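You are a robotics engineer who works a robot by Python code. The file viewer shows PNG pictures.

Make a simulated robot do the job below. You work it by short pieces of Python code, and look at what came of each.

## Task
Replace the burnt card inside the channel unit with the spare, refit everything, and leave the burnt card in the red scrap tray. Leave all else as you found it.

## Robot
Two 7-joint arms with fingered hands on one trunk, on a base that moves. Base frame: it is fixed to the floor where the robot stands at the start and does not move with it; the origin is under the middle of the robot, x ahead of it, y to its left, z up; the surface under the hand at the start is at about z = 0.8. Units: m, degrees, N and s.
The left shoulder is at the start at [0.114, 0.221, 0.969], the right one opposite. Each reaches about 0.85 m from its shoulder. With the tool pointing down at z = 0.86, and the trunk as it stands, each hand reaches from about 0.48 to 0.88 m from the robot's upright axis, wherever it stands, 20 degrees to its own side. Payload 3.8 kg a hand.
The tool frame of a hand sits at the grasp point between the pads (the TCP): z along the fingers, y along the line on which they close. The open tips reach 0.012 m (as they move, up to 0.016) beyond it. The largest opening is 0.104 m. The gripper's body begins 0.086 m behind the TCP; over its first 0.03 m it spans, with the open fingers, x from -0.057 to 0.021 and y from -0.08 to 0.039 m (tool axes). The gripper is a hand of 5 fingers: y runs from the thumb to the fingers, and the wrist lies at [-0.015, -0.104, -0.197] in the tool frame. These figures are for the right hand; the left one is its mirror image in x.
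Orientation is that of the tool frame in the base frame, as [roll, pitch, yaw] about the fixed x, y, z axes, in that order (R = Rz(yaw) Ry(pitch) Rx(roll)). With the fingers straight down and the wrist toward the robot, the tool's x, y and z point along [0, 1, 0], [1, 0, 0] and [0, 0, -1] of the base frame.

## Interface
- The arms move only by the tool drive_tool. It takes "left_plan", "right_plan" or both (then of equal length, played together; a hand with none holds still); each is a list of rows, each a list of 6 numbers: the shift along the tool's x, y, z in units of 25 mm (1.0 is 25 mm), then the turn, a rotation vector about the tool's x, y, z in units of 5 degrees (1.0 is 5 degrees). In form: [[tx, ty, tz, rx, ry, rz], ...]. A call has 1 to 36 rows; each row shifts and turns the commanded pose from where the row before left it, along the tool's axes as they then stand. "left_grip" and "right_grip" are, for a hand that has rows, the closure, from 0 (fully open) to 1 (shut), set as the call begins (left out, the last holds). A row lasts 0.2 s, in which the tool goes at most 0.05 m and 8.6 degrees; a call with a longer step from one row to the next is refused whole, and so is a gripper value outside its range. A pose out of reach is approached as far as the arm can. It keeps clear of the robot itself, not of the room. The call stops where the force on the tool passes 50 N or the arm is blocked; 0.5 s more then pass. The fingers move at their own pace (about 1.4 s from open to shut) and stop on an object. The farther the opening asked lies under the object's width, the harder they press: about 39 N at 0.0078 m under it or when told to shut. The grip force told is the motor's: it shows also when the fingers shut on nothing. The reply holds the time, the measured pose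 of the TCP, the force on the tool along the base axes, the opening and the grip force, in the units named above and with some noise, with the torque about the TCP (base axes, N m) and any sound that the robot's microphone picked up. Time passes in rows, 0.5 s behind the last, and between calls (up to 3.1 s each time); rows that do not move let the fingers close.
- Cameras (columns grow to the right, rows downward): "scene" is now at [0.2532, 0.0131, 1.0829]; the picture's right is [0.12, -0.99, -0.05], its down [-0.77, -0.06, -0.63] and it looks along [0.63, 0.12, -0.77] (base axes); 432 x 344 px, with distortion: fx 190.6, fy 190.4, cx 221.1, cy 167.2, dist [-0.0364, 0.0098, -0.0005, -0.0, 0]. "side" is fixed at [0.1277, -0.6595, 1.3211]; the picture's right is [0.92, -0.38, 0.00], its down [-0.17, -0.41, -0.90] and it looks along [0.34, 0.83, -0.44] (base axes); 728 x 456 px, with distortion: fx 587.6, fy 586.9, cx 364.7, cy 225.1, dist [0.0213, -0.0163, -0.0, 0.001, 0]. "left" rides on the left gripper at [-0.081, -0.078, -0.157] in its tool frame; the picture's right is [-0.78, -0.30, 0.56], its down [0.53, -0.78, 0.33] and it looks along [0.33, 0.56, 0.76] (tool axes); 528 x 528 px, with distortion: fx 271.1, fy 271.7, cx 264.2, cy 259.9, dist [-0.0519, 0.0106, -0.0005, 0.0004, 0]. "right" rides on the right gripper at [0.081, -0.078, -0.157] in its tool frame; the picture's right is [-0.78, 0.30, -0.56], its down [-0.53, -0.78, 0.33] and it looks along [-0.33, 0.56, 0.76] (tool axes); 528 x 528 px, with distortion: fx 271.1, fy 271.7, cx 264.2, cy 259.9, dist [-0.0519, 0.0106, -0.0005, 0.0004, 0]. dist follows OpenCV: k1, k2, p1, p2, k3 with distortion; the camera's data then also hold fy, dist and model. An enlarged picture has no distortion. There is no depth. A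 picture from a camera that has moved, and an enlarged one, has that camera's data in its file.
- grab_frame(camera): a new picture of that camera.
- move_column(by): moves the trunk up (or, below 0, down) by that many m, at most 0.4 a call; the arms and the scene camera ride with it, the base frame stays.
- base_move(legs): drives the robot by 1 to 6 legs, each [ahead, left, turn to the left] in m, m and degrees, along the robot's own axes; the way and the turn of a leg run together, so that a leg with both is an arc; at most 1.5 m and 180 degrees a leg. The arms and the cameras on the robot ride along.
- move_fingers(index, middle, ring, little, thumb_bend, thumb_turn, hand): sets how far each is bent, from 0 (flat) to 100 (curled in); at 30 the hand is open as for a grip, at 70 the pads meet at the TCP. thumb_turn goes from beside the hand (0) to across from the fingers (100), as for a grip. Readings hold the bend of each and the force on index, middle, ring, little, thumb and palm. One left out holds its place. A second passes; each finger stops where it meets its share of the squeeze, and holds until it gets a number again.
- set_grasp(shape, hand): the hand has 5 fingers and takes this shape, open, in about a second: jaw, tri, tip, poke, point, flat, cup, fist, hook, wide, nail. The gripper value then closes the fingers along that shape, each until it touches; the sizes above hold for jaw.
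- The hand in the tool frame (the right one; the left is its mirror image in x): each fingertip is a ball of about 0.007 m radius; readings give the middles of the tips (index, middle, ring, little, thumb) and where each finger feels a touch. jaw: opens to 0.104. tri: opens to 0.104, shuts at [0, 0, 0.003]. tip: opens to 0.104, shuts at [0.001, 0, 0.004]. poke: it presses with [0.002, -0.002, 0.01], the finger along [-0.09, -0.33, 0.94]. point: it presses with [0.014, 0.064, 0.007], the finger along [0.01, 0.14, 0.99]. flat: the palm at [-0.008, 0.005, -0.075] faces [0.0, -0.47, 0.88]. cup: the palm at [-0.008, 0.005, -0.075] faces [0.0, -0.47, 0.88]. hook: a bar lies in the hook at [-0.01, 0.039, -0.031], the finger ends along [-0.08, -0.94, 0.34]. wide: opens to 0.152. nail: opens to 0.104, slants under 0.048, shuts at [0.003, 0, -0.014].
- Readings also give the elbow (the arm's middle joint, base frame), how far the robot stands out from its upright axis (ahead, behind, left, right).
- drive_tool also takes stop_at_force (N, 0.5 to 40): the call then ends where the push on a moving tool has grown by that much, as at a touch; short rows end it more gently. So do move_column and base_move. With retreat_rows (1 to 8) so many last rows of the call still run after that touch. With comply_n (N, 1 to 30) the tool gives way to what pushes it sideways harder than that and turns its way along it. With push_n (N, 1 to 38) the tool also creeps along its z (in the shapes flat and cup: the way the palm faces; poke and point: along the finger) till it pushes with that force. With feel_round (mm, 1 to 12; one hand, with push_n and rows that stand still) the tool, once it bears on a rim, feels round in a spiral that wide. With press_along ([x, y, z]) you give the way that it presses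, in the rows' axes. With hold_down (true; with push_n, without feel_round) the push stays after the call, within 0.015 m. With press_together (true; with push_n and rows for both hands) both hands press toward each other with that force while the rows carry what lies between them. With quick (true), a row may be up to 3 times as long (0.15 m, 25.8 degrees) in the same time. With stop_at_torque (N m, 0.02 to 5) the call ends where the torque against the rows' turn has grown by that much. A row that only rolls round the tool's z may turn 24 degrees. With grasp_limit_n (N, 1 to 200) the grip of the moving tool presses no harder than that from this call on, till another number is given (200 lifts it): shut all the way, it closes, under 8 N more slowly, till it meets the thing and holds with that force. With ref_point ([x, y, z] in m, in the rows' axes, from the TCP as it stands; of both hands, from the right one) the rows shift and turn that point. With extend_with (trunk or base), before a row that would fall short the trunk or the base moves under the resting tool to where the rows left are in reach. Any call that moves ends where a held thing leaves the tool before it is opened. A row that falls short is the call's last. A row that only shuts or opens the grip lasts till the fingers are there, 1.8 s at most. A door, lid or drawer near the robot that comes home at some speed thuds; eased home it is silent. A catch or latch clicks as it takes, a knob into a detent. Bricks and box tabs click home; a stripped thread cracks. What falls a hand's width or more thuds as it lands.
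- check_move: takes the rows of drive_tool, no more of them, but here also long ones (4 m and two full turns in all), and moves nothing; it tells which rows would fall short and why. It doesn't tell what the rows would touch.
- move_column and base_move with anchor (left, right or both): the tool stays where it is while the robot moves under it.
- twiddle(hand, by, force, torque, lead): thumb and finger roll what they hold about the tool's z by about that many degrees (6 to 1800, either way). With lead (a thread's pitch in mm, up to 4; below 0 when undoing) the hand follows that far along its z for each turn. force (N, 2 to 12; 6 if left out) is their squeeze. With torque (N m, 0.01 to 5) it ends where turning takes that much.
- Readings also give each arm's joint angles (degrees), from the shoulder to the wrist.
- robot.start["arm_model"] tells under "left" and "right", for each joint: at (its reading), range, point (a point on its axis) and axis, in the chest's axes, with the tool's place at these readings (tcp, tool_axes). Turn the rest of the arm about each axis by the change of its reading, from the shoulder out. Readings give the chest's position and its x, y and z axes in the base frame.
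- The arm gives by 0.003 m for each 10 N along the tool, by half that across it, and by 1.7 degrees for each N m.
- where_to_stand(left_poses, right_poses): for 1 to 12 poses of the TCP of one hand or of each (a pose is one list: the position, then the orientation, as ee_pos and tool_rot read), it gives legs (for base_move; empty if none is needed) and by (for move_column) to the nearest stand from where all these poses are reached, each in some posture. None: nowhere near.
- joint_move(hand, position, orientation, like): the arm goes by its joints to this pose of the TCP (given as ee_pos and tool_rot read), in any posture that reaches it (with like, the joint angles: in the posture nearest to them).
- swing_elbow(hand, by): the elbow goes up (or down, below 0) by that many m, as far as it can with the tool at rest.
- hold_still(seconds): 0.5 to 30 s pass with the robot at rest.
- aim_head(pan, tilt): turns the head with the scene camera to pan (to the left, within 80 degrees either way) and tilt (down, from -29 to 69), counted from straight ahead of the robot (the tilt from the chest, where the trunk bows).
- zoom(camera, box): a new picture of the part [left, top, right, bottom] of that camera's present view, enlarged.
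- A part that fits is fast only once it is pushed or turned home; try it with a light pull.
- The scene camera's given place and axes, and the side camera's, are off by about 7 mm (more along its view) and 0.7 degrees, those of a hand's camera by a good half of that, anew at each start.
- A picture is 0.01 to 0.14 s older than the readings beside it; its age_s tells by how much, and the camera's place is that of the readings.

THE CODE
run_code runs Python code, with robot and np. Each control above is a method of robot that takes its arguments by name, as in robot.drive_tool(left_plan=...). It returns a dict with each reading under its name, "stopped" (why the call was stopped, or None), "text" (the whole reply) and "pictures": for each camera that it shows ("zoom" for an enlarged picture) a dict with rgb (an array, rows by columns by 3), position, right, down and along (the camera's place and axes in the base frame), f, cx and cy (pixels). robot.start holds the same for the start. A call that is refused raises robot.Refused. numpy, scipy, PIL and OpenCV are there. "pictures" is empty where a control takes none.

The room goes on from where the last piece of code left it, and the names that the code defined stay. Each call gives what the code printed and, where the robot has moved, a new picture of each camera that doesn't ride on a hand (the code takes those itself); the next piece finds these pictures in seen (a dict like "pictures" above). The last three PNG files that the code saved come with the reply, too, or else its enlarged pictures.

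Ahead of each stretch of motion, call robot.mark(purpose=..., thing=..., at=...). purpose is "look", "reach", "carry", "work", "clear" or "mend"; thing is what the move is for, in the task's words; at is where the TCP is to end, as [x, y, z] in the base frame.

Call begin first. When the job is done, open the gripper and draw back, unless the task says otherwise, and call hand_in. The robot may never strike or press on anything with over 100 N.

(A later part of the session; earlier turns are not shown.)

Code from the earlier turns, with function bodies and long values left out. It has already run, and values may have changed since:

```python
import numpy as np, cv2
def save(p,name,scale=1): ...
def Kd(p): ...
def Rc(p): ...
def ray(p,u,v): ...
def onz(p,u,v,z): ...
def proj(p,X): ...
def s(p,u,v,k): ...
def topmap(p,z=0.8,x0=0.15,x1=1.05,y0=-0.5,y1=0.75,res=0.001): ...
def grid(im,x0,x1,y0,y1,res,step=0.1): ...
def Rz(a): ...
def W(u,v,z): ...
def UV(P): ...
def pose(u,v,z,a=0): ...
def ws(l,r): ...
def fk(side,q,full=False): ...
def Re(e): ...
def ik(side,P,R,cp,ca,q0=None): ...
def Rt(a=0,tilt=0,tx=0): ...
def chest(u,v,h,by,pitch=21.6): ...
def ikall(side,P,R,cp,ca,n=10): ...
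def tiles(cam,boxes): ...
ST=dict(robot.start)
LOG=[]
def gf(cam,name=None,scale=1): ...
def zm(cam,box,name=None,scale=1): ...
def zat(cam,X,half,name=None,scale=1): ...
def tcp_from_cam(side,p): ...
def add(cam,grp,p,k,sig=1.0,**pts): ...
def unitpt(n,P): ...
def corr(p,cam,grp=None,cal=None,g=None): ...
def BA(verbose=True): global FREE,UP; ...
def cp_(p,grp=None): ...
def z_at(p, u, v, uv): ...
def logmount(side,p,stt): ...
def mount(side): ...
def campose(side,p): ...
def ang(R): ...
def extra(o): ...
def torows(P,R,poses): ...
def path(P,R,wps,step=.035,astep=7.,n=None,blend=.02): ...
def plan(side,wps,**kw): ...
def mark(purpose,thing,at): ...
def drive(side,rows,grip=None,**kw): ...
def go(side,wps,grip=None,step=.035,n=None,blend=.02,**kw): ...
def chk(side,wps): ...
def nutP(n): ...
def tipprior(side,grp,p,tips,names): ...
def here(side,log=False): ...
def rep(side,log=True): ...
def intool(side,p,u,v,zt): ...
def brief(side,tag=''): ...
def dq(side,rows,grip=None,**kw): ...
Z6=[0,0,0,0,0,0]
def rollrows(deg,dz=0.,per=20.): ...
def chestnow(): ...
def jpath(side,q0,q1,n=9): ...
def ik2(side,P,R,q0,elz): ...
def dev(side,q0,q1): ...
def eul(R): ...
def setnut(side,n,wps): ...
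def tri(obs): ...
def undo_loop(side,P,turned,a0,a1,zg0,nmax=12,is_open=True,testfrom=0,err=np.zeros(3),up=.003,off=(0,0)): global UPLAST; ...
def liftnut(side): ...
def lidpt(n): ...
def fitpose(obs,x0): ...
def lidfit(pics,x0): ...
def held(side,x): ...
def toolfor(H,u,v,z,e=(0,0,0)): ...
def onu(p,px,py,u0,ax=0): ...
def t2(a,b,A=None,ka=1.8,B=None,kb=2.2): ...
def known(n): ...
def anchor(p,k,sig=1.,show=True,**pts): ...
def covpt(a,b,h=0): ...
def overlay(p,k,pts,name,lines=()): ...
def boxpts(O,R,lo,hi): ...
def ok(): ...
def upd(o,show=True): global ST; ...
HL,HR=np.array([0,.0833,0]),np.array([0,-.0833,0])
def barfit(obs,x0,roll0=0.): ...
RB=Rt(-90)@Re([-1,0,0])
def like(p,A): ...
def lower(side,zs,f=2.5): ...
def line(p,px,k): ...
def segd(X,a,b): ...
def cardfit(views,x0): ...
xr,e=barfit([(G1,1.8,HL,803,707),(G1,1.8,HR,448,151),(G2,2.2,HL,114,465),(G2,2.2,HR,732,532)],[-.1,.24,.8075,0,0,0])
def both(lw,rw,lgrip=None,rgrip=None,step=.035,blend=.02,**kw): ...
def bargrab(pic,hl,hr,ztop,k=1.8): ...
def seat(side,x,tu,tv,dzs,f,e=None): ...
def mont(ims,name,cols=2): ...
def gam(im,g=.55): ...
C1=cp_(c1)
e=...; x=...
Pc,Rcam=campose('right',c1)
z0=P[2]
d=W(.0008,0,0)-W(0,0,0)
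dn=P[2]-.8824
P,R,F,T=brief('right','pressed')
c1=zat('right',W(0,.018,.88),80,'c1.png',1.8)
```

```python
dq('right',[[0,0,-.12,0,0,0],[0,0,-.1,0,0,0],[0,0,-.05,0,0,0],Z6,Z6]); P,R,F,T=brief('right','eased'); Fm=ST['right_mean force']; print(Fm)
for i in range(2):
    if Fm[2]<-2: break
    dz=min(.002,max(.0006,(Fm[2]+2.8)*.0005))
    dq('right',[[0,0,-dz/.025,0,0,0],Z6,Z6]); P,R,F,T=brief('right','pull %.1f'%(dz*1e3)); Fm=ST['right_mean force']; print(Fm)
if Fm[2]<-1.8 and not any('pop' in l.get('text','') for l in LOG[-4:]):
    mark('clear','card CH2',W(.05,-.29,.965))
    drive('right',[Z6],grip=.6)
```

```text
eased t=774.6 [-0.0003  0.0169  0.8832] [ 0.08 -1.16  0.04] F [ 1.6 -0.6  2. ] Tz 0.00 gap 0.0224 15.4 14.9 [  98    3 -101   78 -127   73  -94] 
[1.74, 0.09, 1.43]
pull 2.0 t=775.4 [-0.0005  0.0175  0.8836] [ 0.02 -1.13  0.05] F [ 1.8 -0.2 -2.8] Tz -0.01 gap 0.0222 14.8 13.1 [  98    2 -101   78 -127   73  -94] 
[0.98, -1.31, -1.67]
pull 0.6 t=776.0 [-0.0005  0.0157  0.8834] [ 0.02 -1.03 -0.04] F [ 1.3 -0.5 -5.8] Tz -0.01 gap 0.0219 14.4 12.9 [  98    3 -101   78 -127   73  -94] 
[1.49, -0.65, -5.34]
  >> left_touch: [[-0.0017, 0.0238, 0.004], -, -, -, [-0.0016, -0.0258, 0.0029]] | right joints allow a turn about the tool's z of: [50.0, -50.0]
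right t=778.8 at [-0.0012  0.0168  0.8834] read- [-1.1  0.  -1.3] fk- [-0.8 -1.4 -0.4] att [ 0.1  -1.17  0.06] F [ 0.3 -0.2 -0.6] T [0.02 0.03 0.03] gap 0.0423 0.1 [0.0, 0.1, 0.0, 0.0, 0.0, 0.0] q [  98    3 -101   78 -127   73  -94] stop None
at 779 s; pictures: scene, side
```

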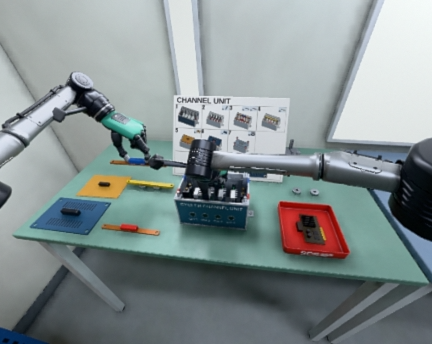

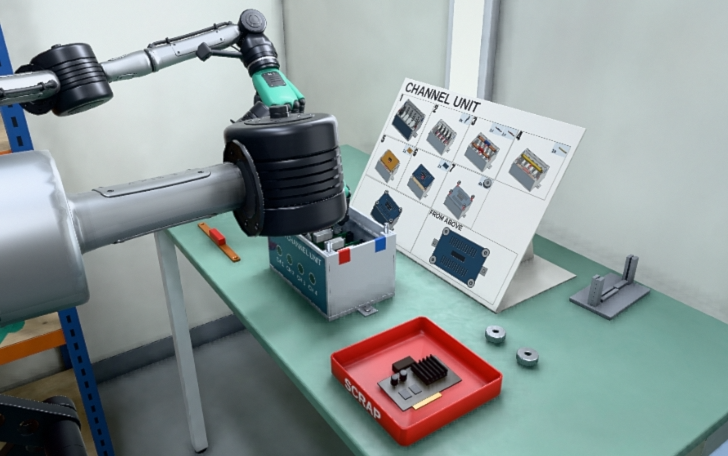

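```python
mark('carry','blue bus bar',W(.032,-.001,.888))
P,R=here('right')
RBb=Rt(-89.7)@Re([-1.25,0,0])
both([(W(.032,0,.962),RBb),(W(.0322,-.0012,.935),RBb)],[(P+[0,0,.075],R),(W(.01,-.12,.975),Rt(5)),(W(.05,-.29,.965),Rt(15))],step=.03); ok()
go('left',[(W(.0322,-.0012,.8995),RBb)],step=.012,stop_at_force=4); ok()
g1=zat('left',W(.032,0,.885),165,'g1.png',1.8)
g2=zat('scene',W(0.01,0,.885),30,'g2.png',2.2)
```

```text
>> left_touch: [[-0.0005, 0.0242, 0.0043], -, -, -, [-0.0007, -0.0264, 0.0031]] | left joints allow a turn about the tool's z of: [40.0, -210.0] | right joints allow a turn about the tool's z of: [140.0, -10.0]
left t=782.4 at [ 0.0324 -0.0022  0.9356] read- [-0.2  0.1  0.2] fk- [-1.  -0.8  0.8] att [  0.05  -1.32 -89.65] F [ 0.   0.5 -1.1] T [-0.01 -0.01 -0.03] gap 0.0425 14.1 [13.8, 0.0, 0.0, 0.1, 13.9, 0.1] q [ 81  29 -62  64 101 -81 -60] stop None
right t=782.4 at [ 0.0507 -0.2911  0.9666] read- [-0.3 -0.3  0.4] fk- [-1.2 -0.3 -0.2] att [ 0.02 -0.01 14.68] F [0.5 1.  0.4] T [ 0.04 -0.04 -0.04] gap 0.0423 0.1 [0.0, 0.0, 0.1, 0.0, 0.1, 0.0] q [ 103   52  -93   95 -107   58 -146] stop None
  >> left_touch: [[-0.0005, 0.0236, 0.0042], -, -, -, [-0.0012, -0.0265, 0.0037]] | left joints allow a turn about the tool's z of: [30.0, -210.0]
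left t=784.3 at [ 0.0318 -0.0001  0.8998] read- [ 0.4 -0.1  0.2] fk- [-0.9 -1.8 -0. ] att [  0.    -1.35 -89.65] F [-0.8  0.9 -0.7] T [ 0.01 -0.01  0.01] gap 0.0425 14.5 [13.9, 0.0, 0.0, 0.0, 13.9, 0.0] q [ 78  29 -62  63 100 -78 -63] stop None
at 784 s; pictures: scene, side, g1.png, g2.png
```

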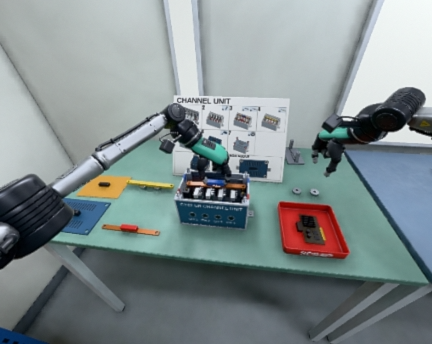

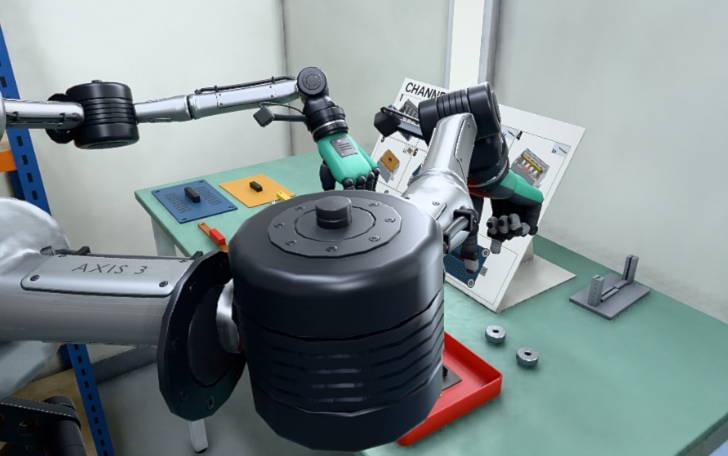

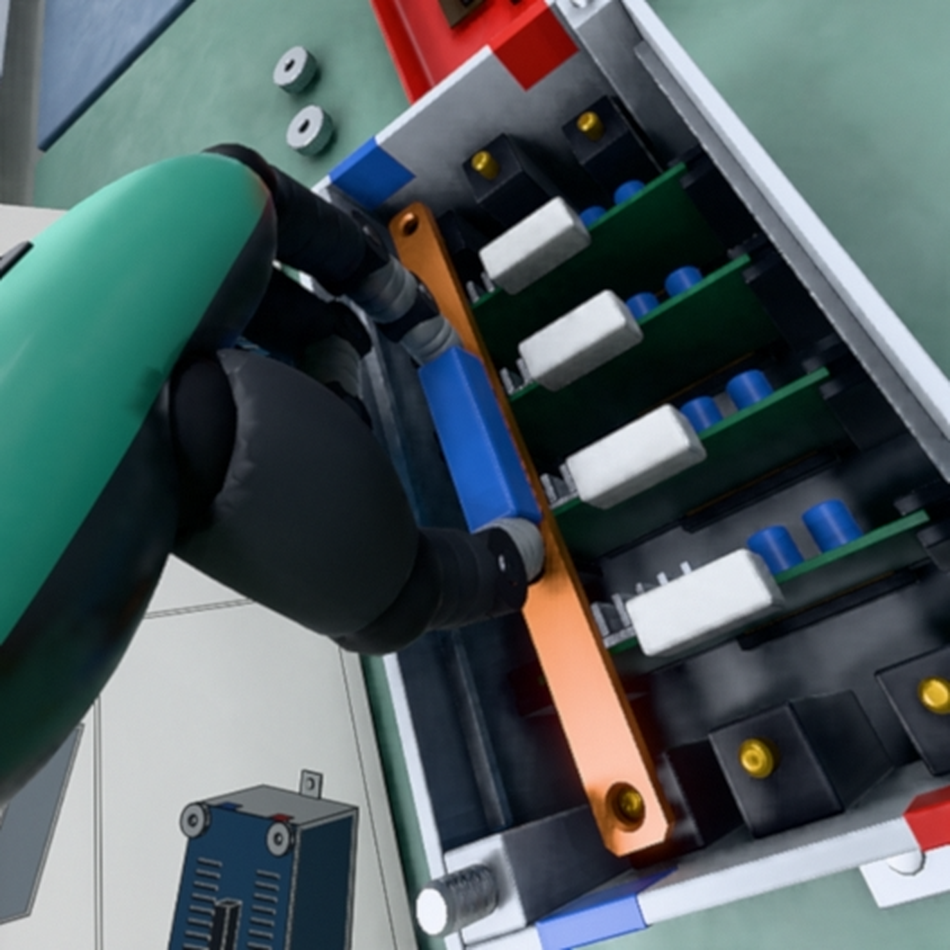

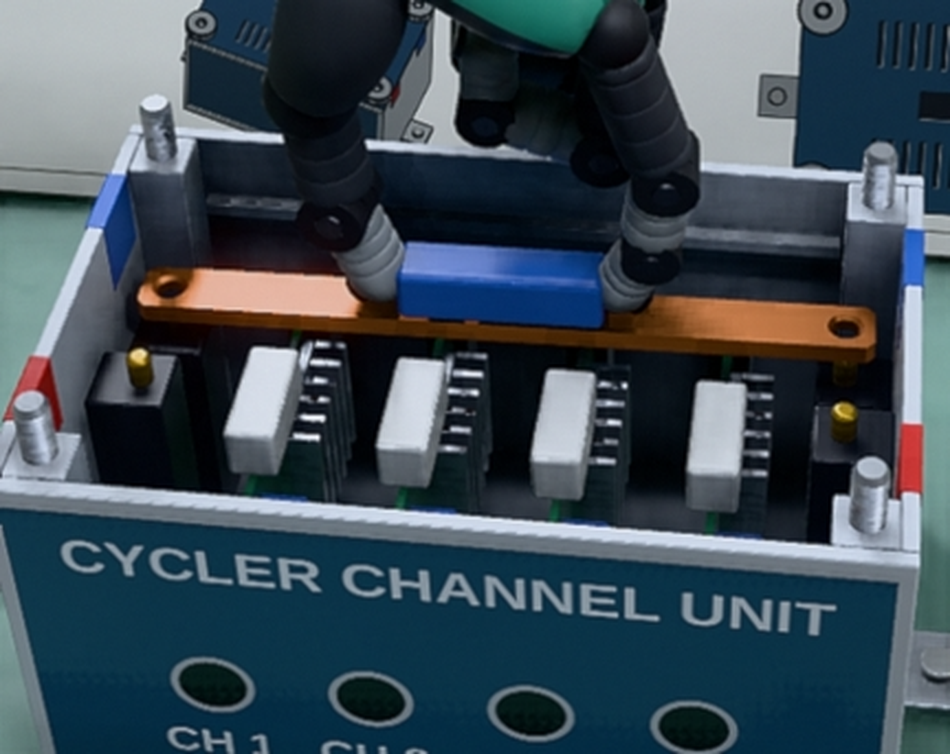

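```python
G1=anchor(g1,1.8,yL=(755,758),rL=(935,693),yR=(481,162),rR=(587,122),pBL=(432,910))
G2=anchor(g2,2.2,pBL=(153,103),pBR=(881,150),pFL=(29,402),pFR=(871,468),yL=(138,356),yR=(844,410))
x,e=barfit([(G1,1.8,HL,625,805),(G1,1.8,HR,408,224),(G2,2.2,HL,172,288),(G2,2.2,HR,845,327)],[.032,0,.89,0,0,0]); print(x,e)
P,R,F,T=seat('left',x,.032,0,[.001,.003,.005,.007,.009,.0105,.012,.0135],4)
g1=zat('left',W(.032,0,.88),165,'g1.png',1.8)
g2=zat('scene',W(0.01,0,.885),30,'g2.png',2.2)
```

```text
anchor before [-4.6 -2.2 -4.  -1.2 -2.4 -1.5 -2.2 -0.5 -1.4 -3.6] after [-1.1  0.2  0.2  1.  -0.7 -0.9 -0.4 -0.   1.2 -0.6] [ 0.8 -0.4 -0.1] [-0.11 -0.06 -0.03]
anchor before [ 0.7  0.9  0.2  1.   0.1  0.4  0.4  0.5 -0.2 -0.3  0.5 -0.4] after [ 0.4  0.6 -0.   0.6 -0.2  0.1  0.1  0.1 -0.5 -0.6  0.3 -0.7] [ 0. -0. -0.] [-0.    0.02 -0.01]
[ 0.031   0.0003  0.8884 -1.0015 -0.      0.4187] 0.5
  >> stopped in row 8 (left hand): the force on the tool changed by as much as was asked; the commanded pose now lies on the row's line, as far along as the tool got
 t=787.0 [ 0.0333 -0.001   0.8883] [  0.01  -1.28 -90.07] F [ 0.1 -0.2 -1.1] Tz 0.01 gap 0.0426 14.0 14.0 [ 77  28 -62  62 100 -78 -64] stopped in row 8 (left hand): the force on the tool changed by as much as was asked; the commanded pose now lies on the row's line, as far along as the tool got
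{'left_touch': [[-0.0014, 0.0238, 0.0044], None, None, None, [-0.0001, -0.0261, 0.0035]]}
at 787 s; pictures: scene, side, g1.png, g2.png
```

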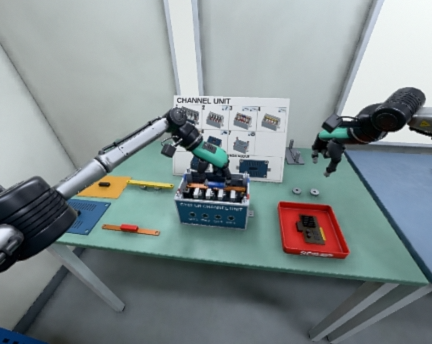

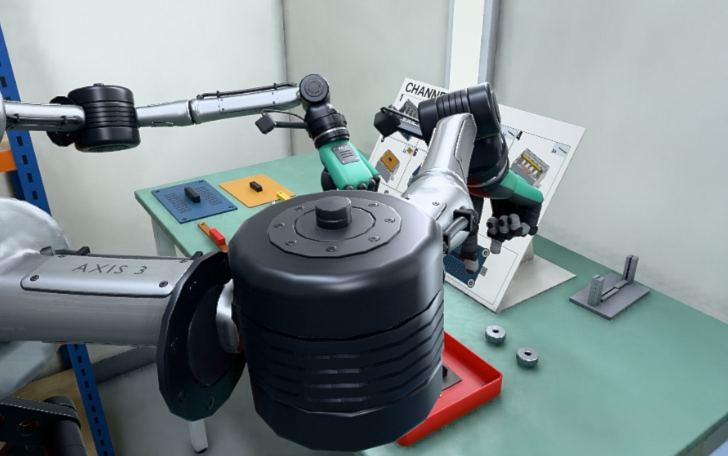

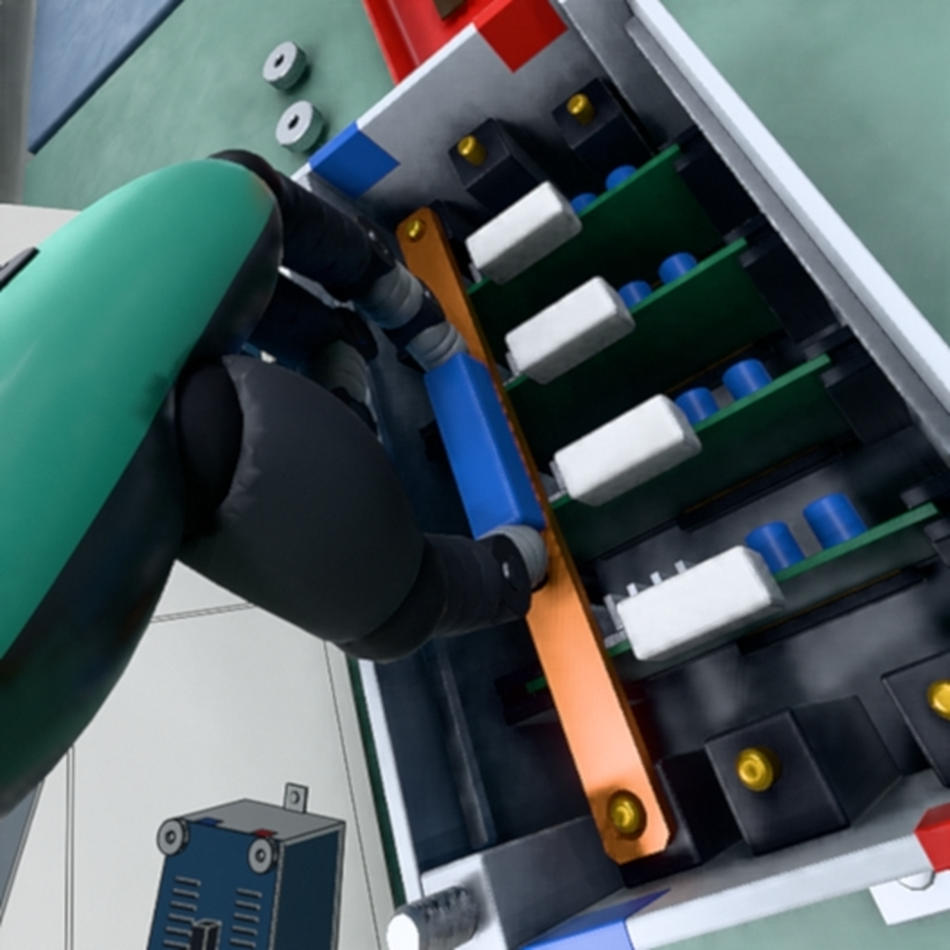

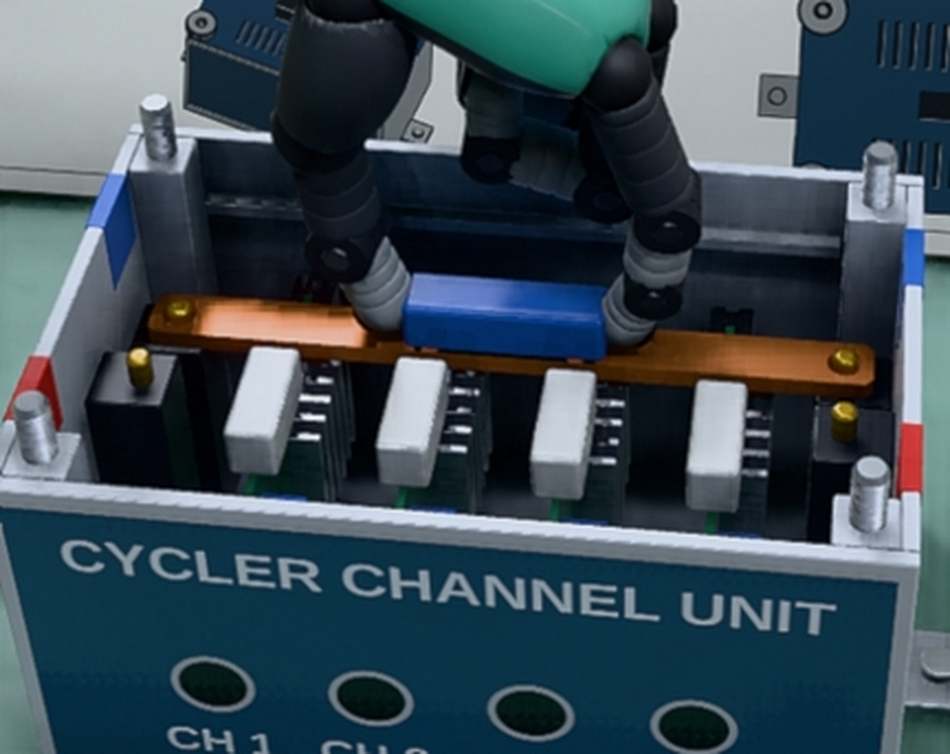

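```python
mark('clear','blue bus bar',W(.032,0,.95))
dq('left',[Z6],grip=.455)
P,R=here('left')
mark('reach','red bus bar',W(xr[0],xr[1],.8175))
Rr_=Rt(-90.3)@Re([-1,0,0])
go('left',[(P+[0,0,.068],R),(W(-.07,.2,.958),RB),(W(xr[0],xr[1]+.001,.89),Rr_),(W(xr[0],xr[1]+.001,.8265),Rr_)],blend=.025); ok()
g1=zat('left',W(xr[0],xr[1],.812),150,'g1.png',1.8)
g2=zat('scene',W(0.01,0,.885),30,'g2.png',2.2)
```

```text
>> left joints allow a turn about the tool's z of: [110.0, -220.0]
left t=792.0 at [-0.1004  0.2399  0.8258] read- [-0.1  0.2 -0. ] fk- [-1.5  0.6  0.7] att [ -0.31  -1.   -90.14] F [-0.3 -0.5  0. ] T [ 0.01 -0.02 -0.02] gap 0.0581 0.1 [0.0, 0.0, 0.0, 0.0, 0.0, 0.0] q [ 53  69 -53  84 114 -78 -85] stop None
at 792 s; pictures: scene, side, g1.png, g2.png
```

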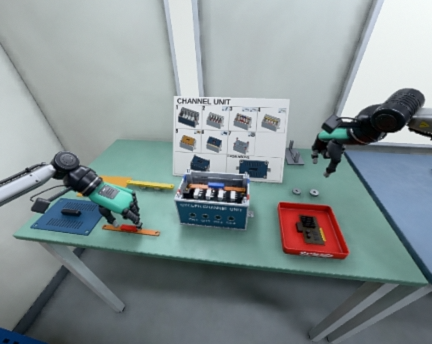

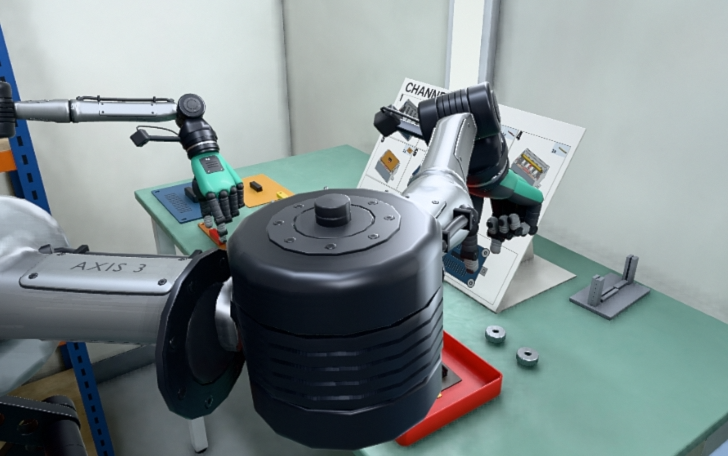

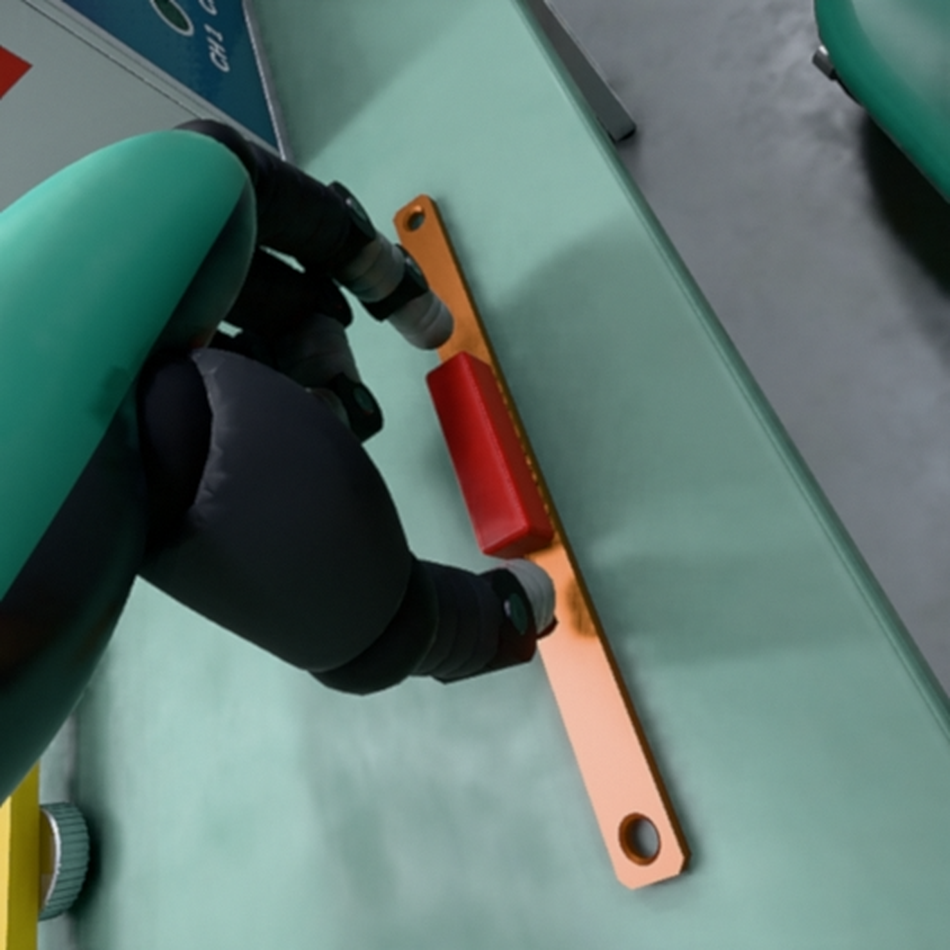

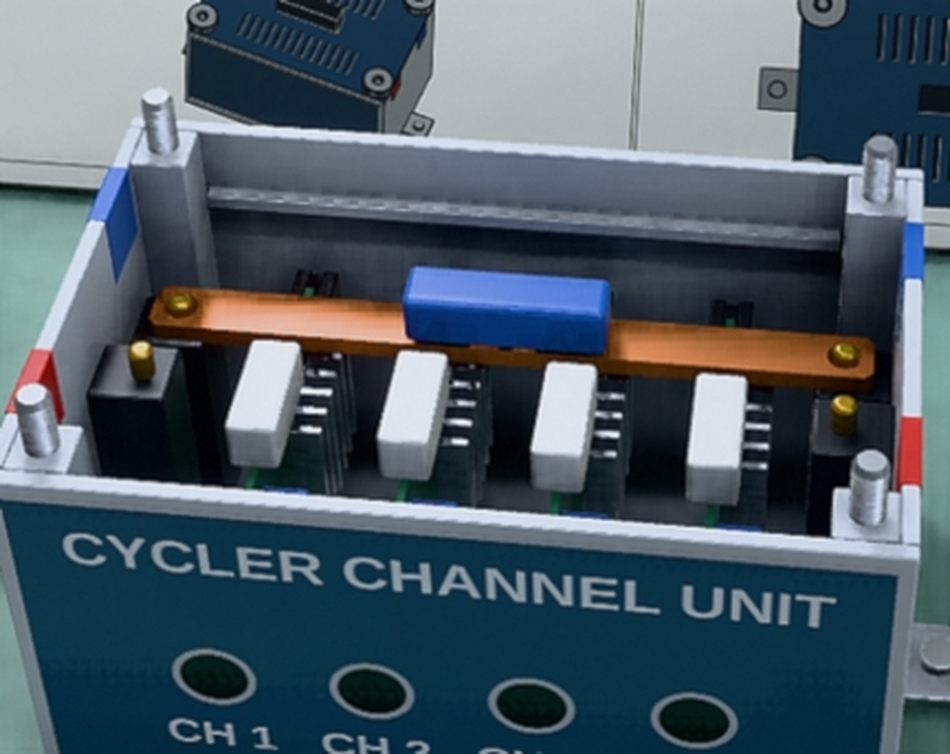

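```python
bargrab(g1,(639,839),(414,219),.8077)
assert ST['left_finger_gap']>.04 and ST['left_finger forces'][0]>5
mark('carry','red bus bar',W(-.032,0,.888))
P,R=here('left')
go('left',[(P+[0,0,.09],R),(W(-.07,.2,.958),RB),(W(-.032,0,.958),RB),(W(-.032,-.001,.932),RB)],step=.028,blend=.025); ok()
g1=zat('left',W(-.032,0,.905),175,'g1.png',1.8)
g2=zat('scene',W(-0.01,0,.90),34,'g2.png',2.2)
```

```text
len 0.16624191377819716 mid [-0.0996  0.2392  0.8077] tcp [-0.1003  0.2397  0.8259]
 t=792.9 [-0.1006  0.2388  0.8178] [ -0.3   -1.07 -90.1 ] F [0.1 0.3 0.8] Tz 0.00 gap 0.0581 0.1 0.0 [ 55  69 -57  84 115 -76 -86] 
  >> left_touch: [[-0.0004, 0.0237, 0.0037], -, -, -, [-0.0005, -0.026, 0.003]] | left joints allow a turn about the tool's z of: [110.0, -220.0]
left t=794.5 at [-0.1004  0.2388  0.8175] read- [ 0.   0.4 -0.1] fk- [-0.5  1.5  0.8] att [ -0.3   -0.99 -90.1 ] F [-0.3  0.3 -0.8] T [ 0.06 -0.   -0.01] gap 0.0439 13.7 [12.9, 0.1, 0.1, 0.0, 12.7, 0.0] q [ 55  69 -57  84 115 -76 -86] stop None
  >> left_touch: [[-0.0001, 0.0239, 0.0036], -, -, -, [-0.0008, -0.0261, 0.0029]] | left joints allow a turn about the tool's z of: [120.0, -210.0]
left t=798.2 at [-0.033  -0.0003  0.9326] read- [-0.2 -0.2 -0.8] fk- [-1.   0.5  1.2] att [  0.33  -0.95 -90.12] F [-0.1 -0.5 -1.7] T [-0.01  0.03  0.  ] gap 0.0439 14.8 [12.8, 0.0, 0.1, 0.0, 12.6, 0.1] q [ 74  40 -59  87 100 -78 -50] stop None
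at 798 s; pictures: scene, side, g1.png, g2.png
```

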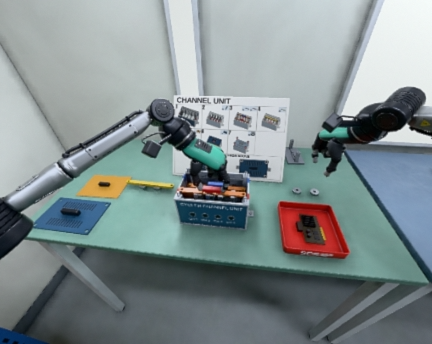

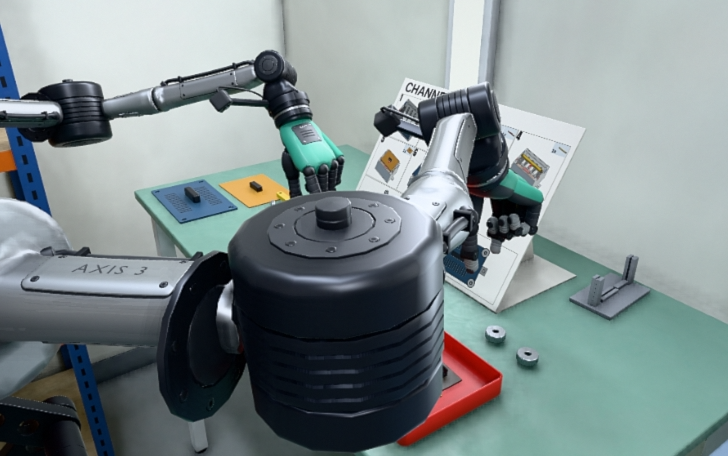

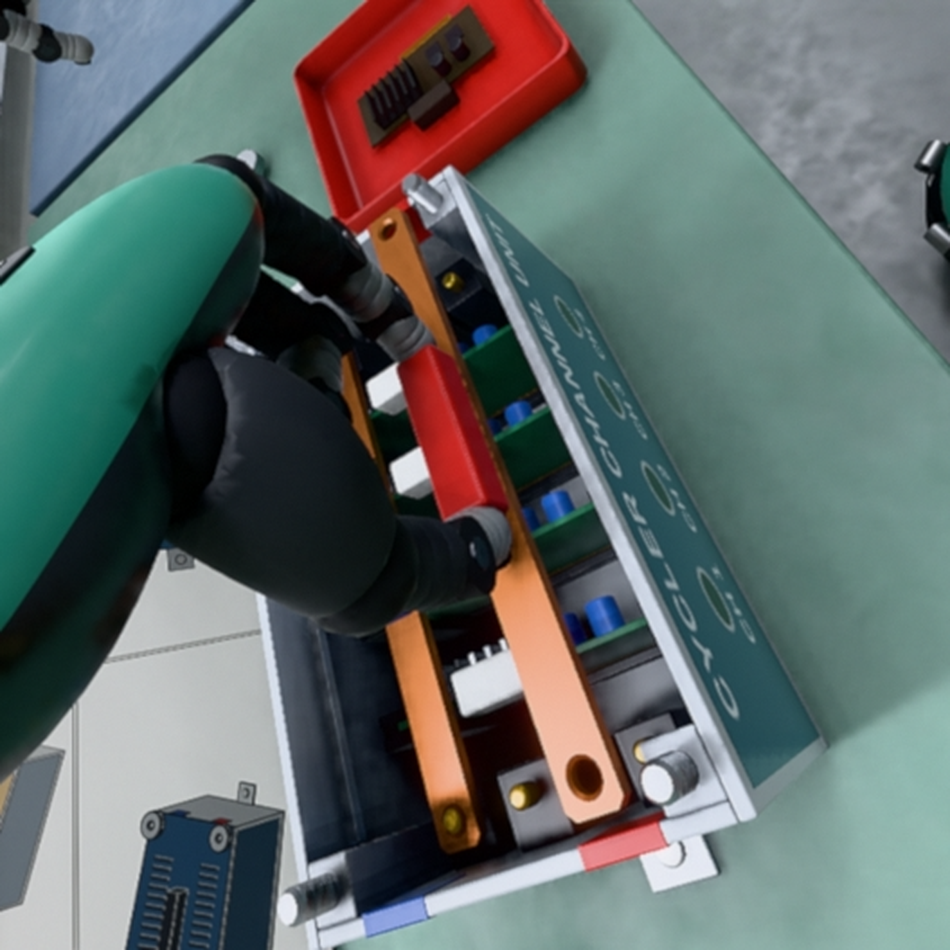

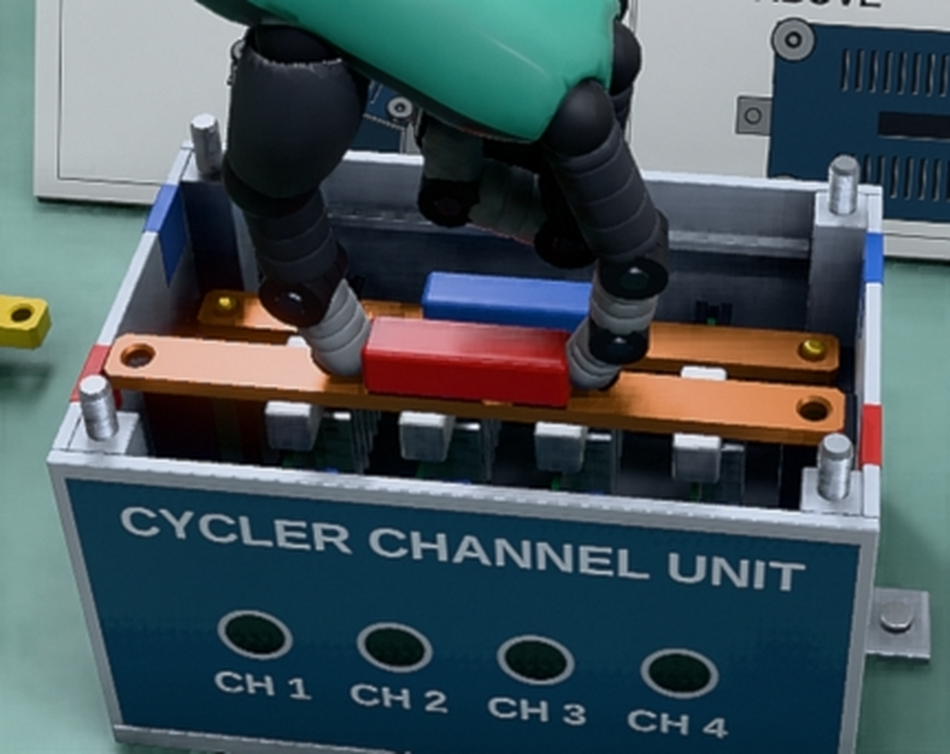

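```python
G1=anchor(g1,1.8,yL=(520,796),bL=(451,821),rR=(449,280),pBL=(290,909),pFL=(657,783),pFR=(412,184))
G2=anchor(g2,2.2,pBL=(204,121),pBR=(845,163),pFL=(93,386),pFR=(836,442),bL=(224,302),bR=(814,345))
x,e=barfit([(G1,1.8,HL,584,777),(G1,1.8,HR,388,229),(G2,2.2,HL,137,355),(G2,2.2,HR,814,409)],[-.032,0,.92,0,0,0]); print(x,e)
HB=held('left',x); Pg,Rg2=toolfor(HB,-.032,0,.888); print(HB[0],UV(Pg),ang(Rg2))
go('left',[(Pg,Rg2)],step=.012,stop_at_force=4); ok()
g1=zat('left',W(-.032,0,.885),175,'g1.png',1.8)
g2=zat('scene',W(-0.01,0,.89),32,'g2.png',2.2)
```

```text
anchor before [ 0.2 -1.3  1.9 -2.1  1.2 -1.   2.  -3.6  1.6 -3.3  0.4 -1.4] after [-1.   1.1  0.7  0.1  0.3  0.2  0.3 -0.9  0.4 -0.3 -0.6 -0.3] [-0.4 -0.7 -0.4] [-0.04  0.06 -0.02]
anchor before [-0.3  1.1 -0.   0.9 -0.1  0.   0.2  1.1  0.3  0.4 -0.2  0.6] after [-0.3  0.5 -0.   0.1 -0.1 -0.6  0.2  0.3  0.3 -0.2 -0.2 -0.2] [-0.  -0.  -0.1] [ 0.01  0.03 -0.02]
[-0.0342  0.0003  0.9221 -0.4093  0.     -0.583 ] 0.31
[-0.0012 -0.0008  0.0104] [-0.0308 -0.0007  0.8984] [  0.33  -0.54 -89.54]
  >> left_touch: [[0.0, 0.0246, 0.0039], -, -, -, [-0.0004, -0.0264, 0.0023]] | left joints allow a turn about the tool's z of: [120.0, -210.0]
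left t=800.2 at [-0.0314 -0.0016  0.8991] read- [0.1 0.2 0.2] fk- [0.  1.  0.4] att [  0.14  -0.9  -89.63] F [-0.7 -0.8 -1.4] T [-0.02 -0.04  0.  ] gap 0.0439 14.0 [12.7, 0.0, 0.1, 0.0, 12.7, 0.0] q [ 72  40 -61  85  99 -75 -52] stop None
at 800 s; pictures: scene, side, g1.png, g2.png
```

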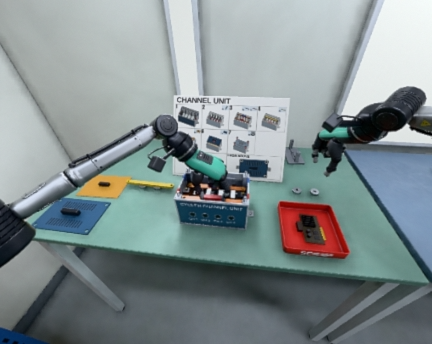

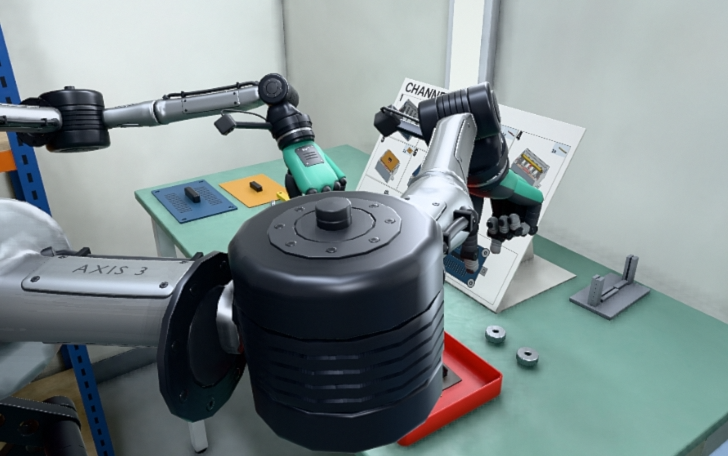

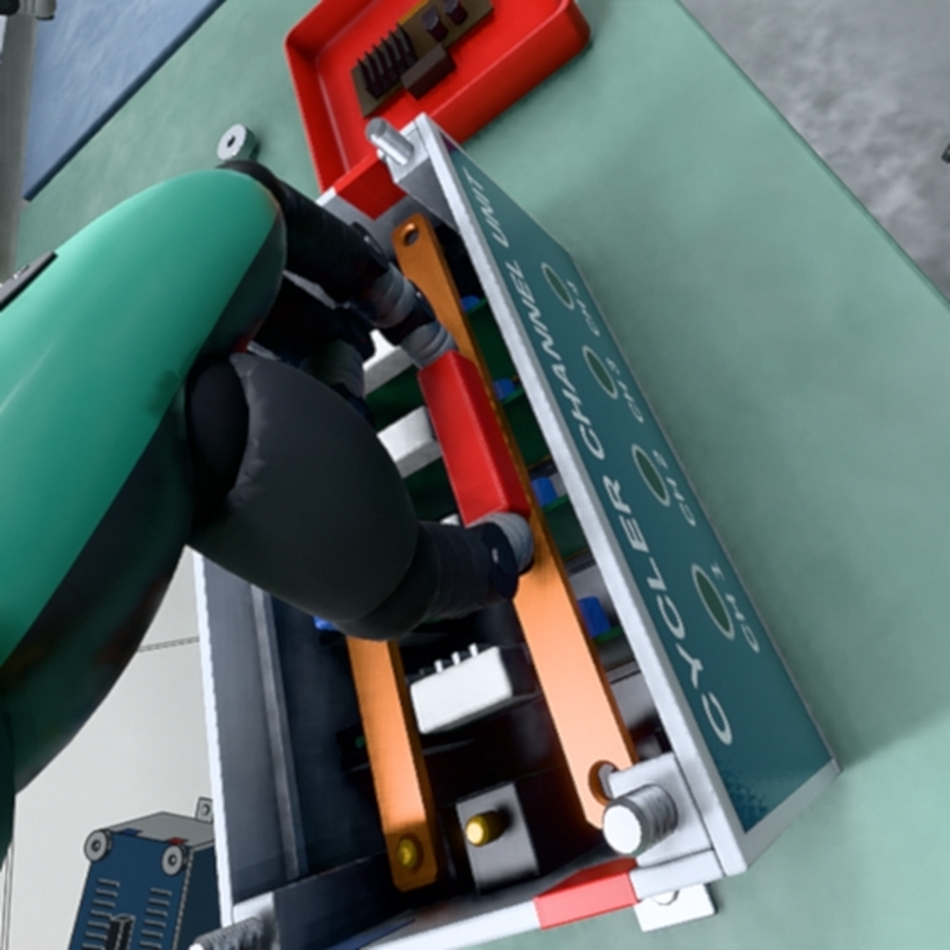

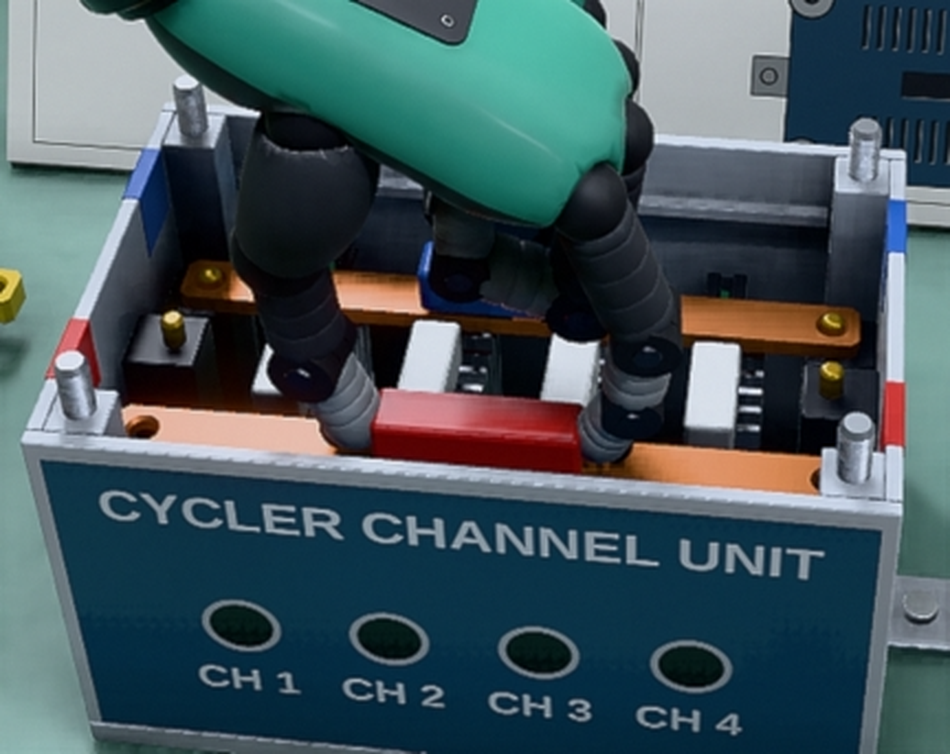

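```python
G1=anchor(g1,1.8,yL=(477,831),bL=(406,854),pFL=(621,830),pFR=(375,129))
G2=anchor(g2,2.2,pBL=(187,84),pBR=(866,126),pFL=(70,362),pFR=(857,423),bL=(209,274),bR=(833,320),yL=(172,319),yR=(832,370))
x,e=barfit([(G1,1.8,HL,606,784),(G1,1.8,HR,409,235),(G2,2.2,HL,142,427),(G2,2.2,HR,828,481)],[-.032,0,.89,0,0,0]); print(x,e)
P,R=here('left'); print('by hand pose',UV(P+R@HB[0]))
P,R,F,T=seat('left',x,-.032,0,[.001,.003,.005,.007,.009,.0105,.012,.0135],4)
g1=zat('left',W(-.032,0,.88),175,'g1.png',1.8)
g3=zat('left',W(-.032,-.0833,.88),24,'g3.png',1.5)
```

```text
anchor before [-0.9  0.4  0.6 -0.2  1.  -1.1  1.   1.3] after [-1.3  0.6  0.2 -0.1  0.7 -0.6  0.4  0.5] [ 0.  -0.2 -0.6] [ 0.07 -0.04  0.02]
anchor before [ 0.   0.1  0.3  0.9 -0.   0.1  0.3  0.5  0.3  0.1  0.2  0.1 -0.4 -0.4  0.3 -0.8] after [-0.1  0.1  0.1  0.8 -0.1  0.1  0.2  0.3  0.2  0.1  0.  -0.1 -0.4 -0.4  0.2 -0.9] [-0.1 -0.1  0.1] [ 0.02  0.   -0.02]
[-0.0318 -0.0005  0.8878 -0.3102 -0.      0.0841] 0.39
by hand pose [-0.0326 -0.001   0.8887]
  >> stopped in row 8 (left hand): the force on the tool changed by as much as was asked; the commanded pose now lies on the row's line, as far along as the tool got
 t=802.6 [-0.0319 -0.0006  0.8886] [  0.19  -0.88 -89.68] F [-0.4 -0.4 -1.5] Tz -0.03 gap 0.0439 12.8 12.9 [ 71  40 -61  85  98 -74 -53] stopped in row 8 (left hand): the force on the tool changed by as much as was asked; the commanded pose now lies on the row's line, as far along as the tool got
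{'left_touch': [[0.0004, 0.0241, 0.0037], None, None, None, [0.0001, -0.026, 0.0023]]}
at 803 s; pictures: scene, side, g1.png, g3.png
```

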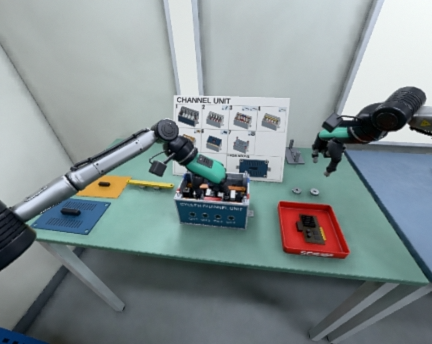

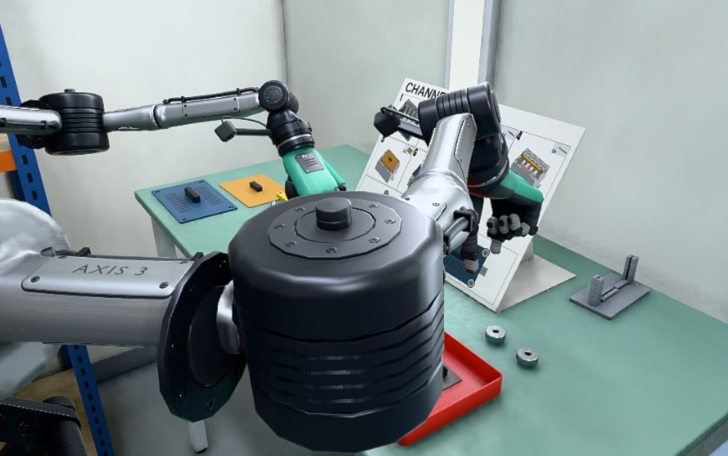

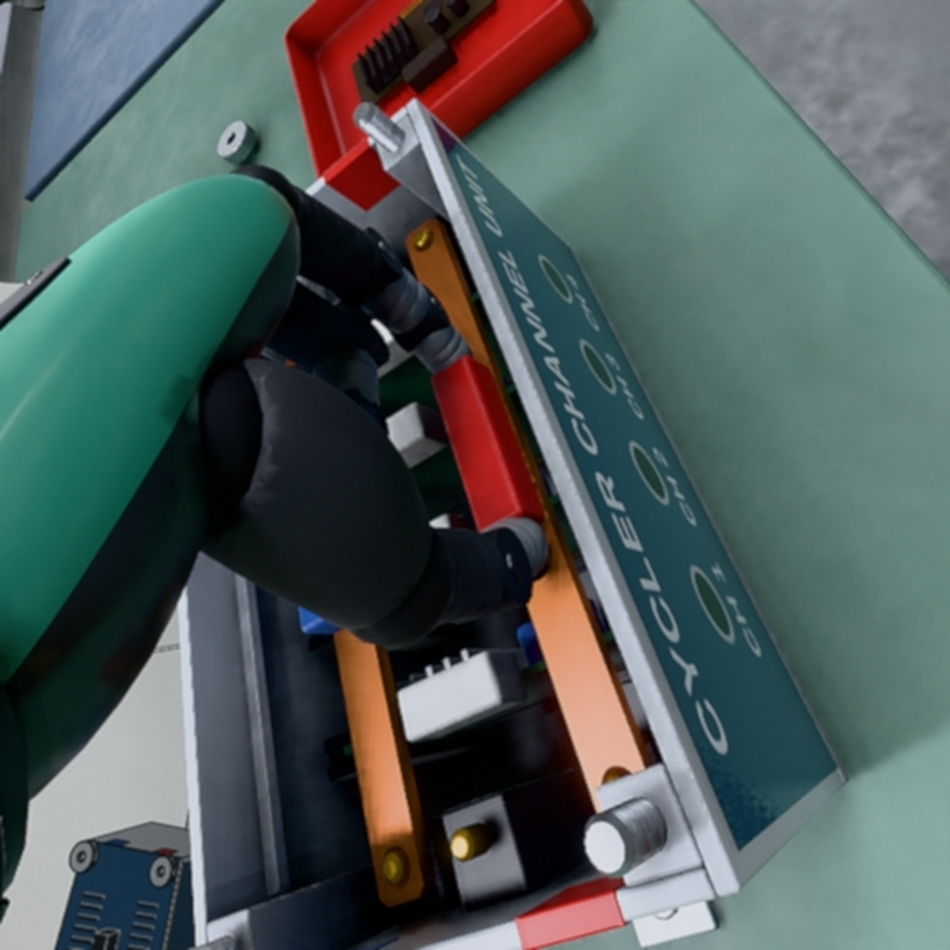

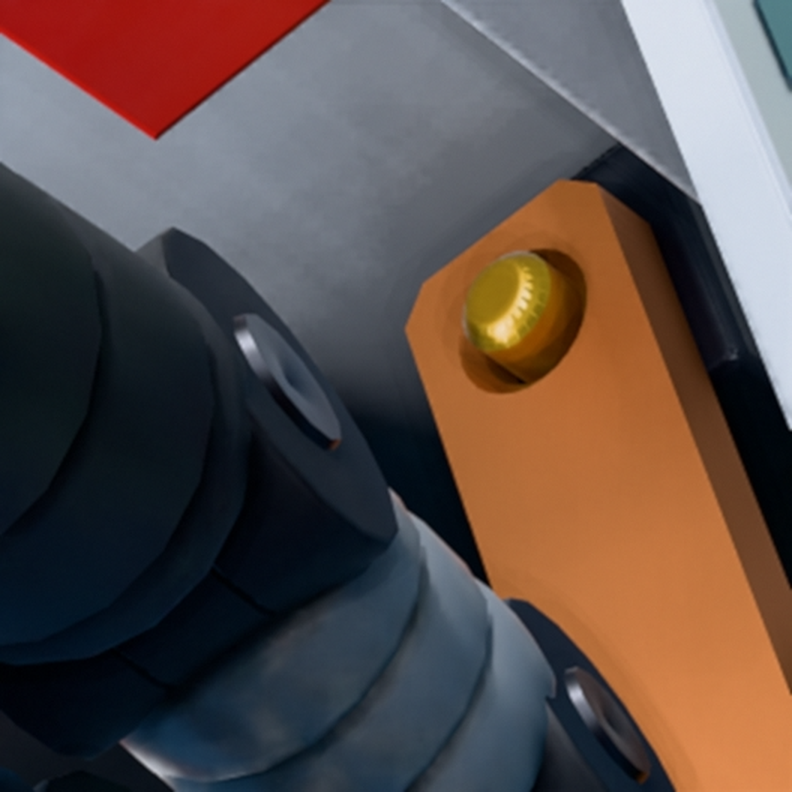

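```python
mark('clear','red bus bar',W(-.032,0,.95))
dq('left',[Z6],grip=.455)
P,R=here('left')
RY2=Rt(-2)@Re([-3,0,0])
wps=[(P+[0,0,.066],R),(W(.03,.17,.96),Rt(-40)),(W(.079,.251,.91),RY2),(W(.079,.251,.86),RY2)]
chk('left',wps)
mark('reach','yellow bar',W(.079,.251,.822))
rows=plan('left',wps,blend=.025)
dq('left',rows[:4]); ok()
g0=zat('left',W(-.032,.0,.88),165,'g0.png',1.8)
drive('left',rows[4:],grip=.66); ok()
g1=zat('left',W(.079,.251,.82),160,'g1.png',1.8)
g2=zat('scene',W(.079,.251,.82),29,'g2.png',2.2)
```

```text
every row is in reach
left fingertips at the last pose, as now bent (base frame): [[0.453, 0.414, 0.858], [0.411, 0.415, 0.908], [0.405, 0.43, 0.918], [0.402, 0.441, 0.923], [0.383, 0.401, 0.856]]
  >> left joints allow a turn about the tool's z of: [70.0, -110.0]
left t=808.7 at [0.0797 0.2517 0.8586] read- [0.8 0.3 0.8] fk- [-0.8  0.3  1.1] att [ 0.09 -2.88 -2.25] F [ 0.4 -0.2  0.1] T [-0.02  0.    0.01] gap 0.0348 0.1 [0.0, 0.0, 0.1, 0.0, 0.0, 0.1] q [ 66  58 -61  82  59 -52  23] stop None
at 809 s; pictures: scene, side, g0.png, g1.png, g2.png
```

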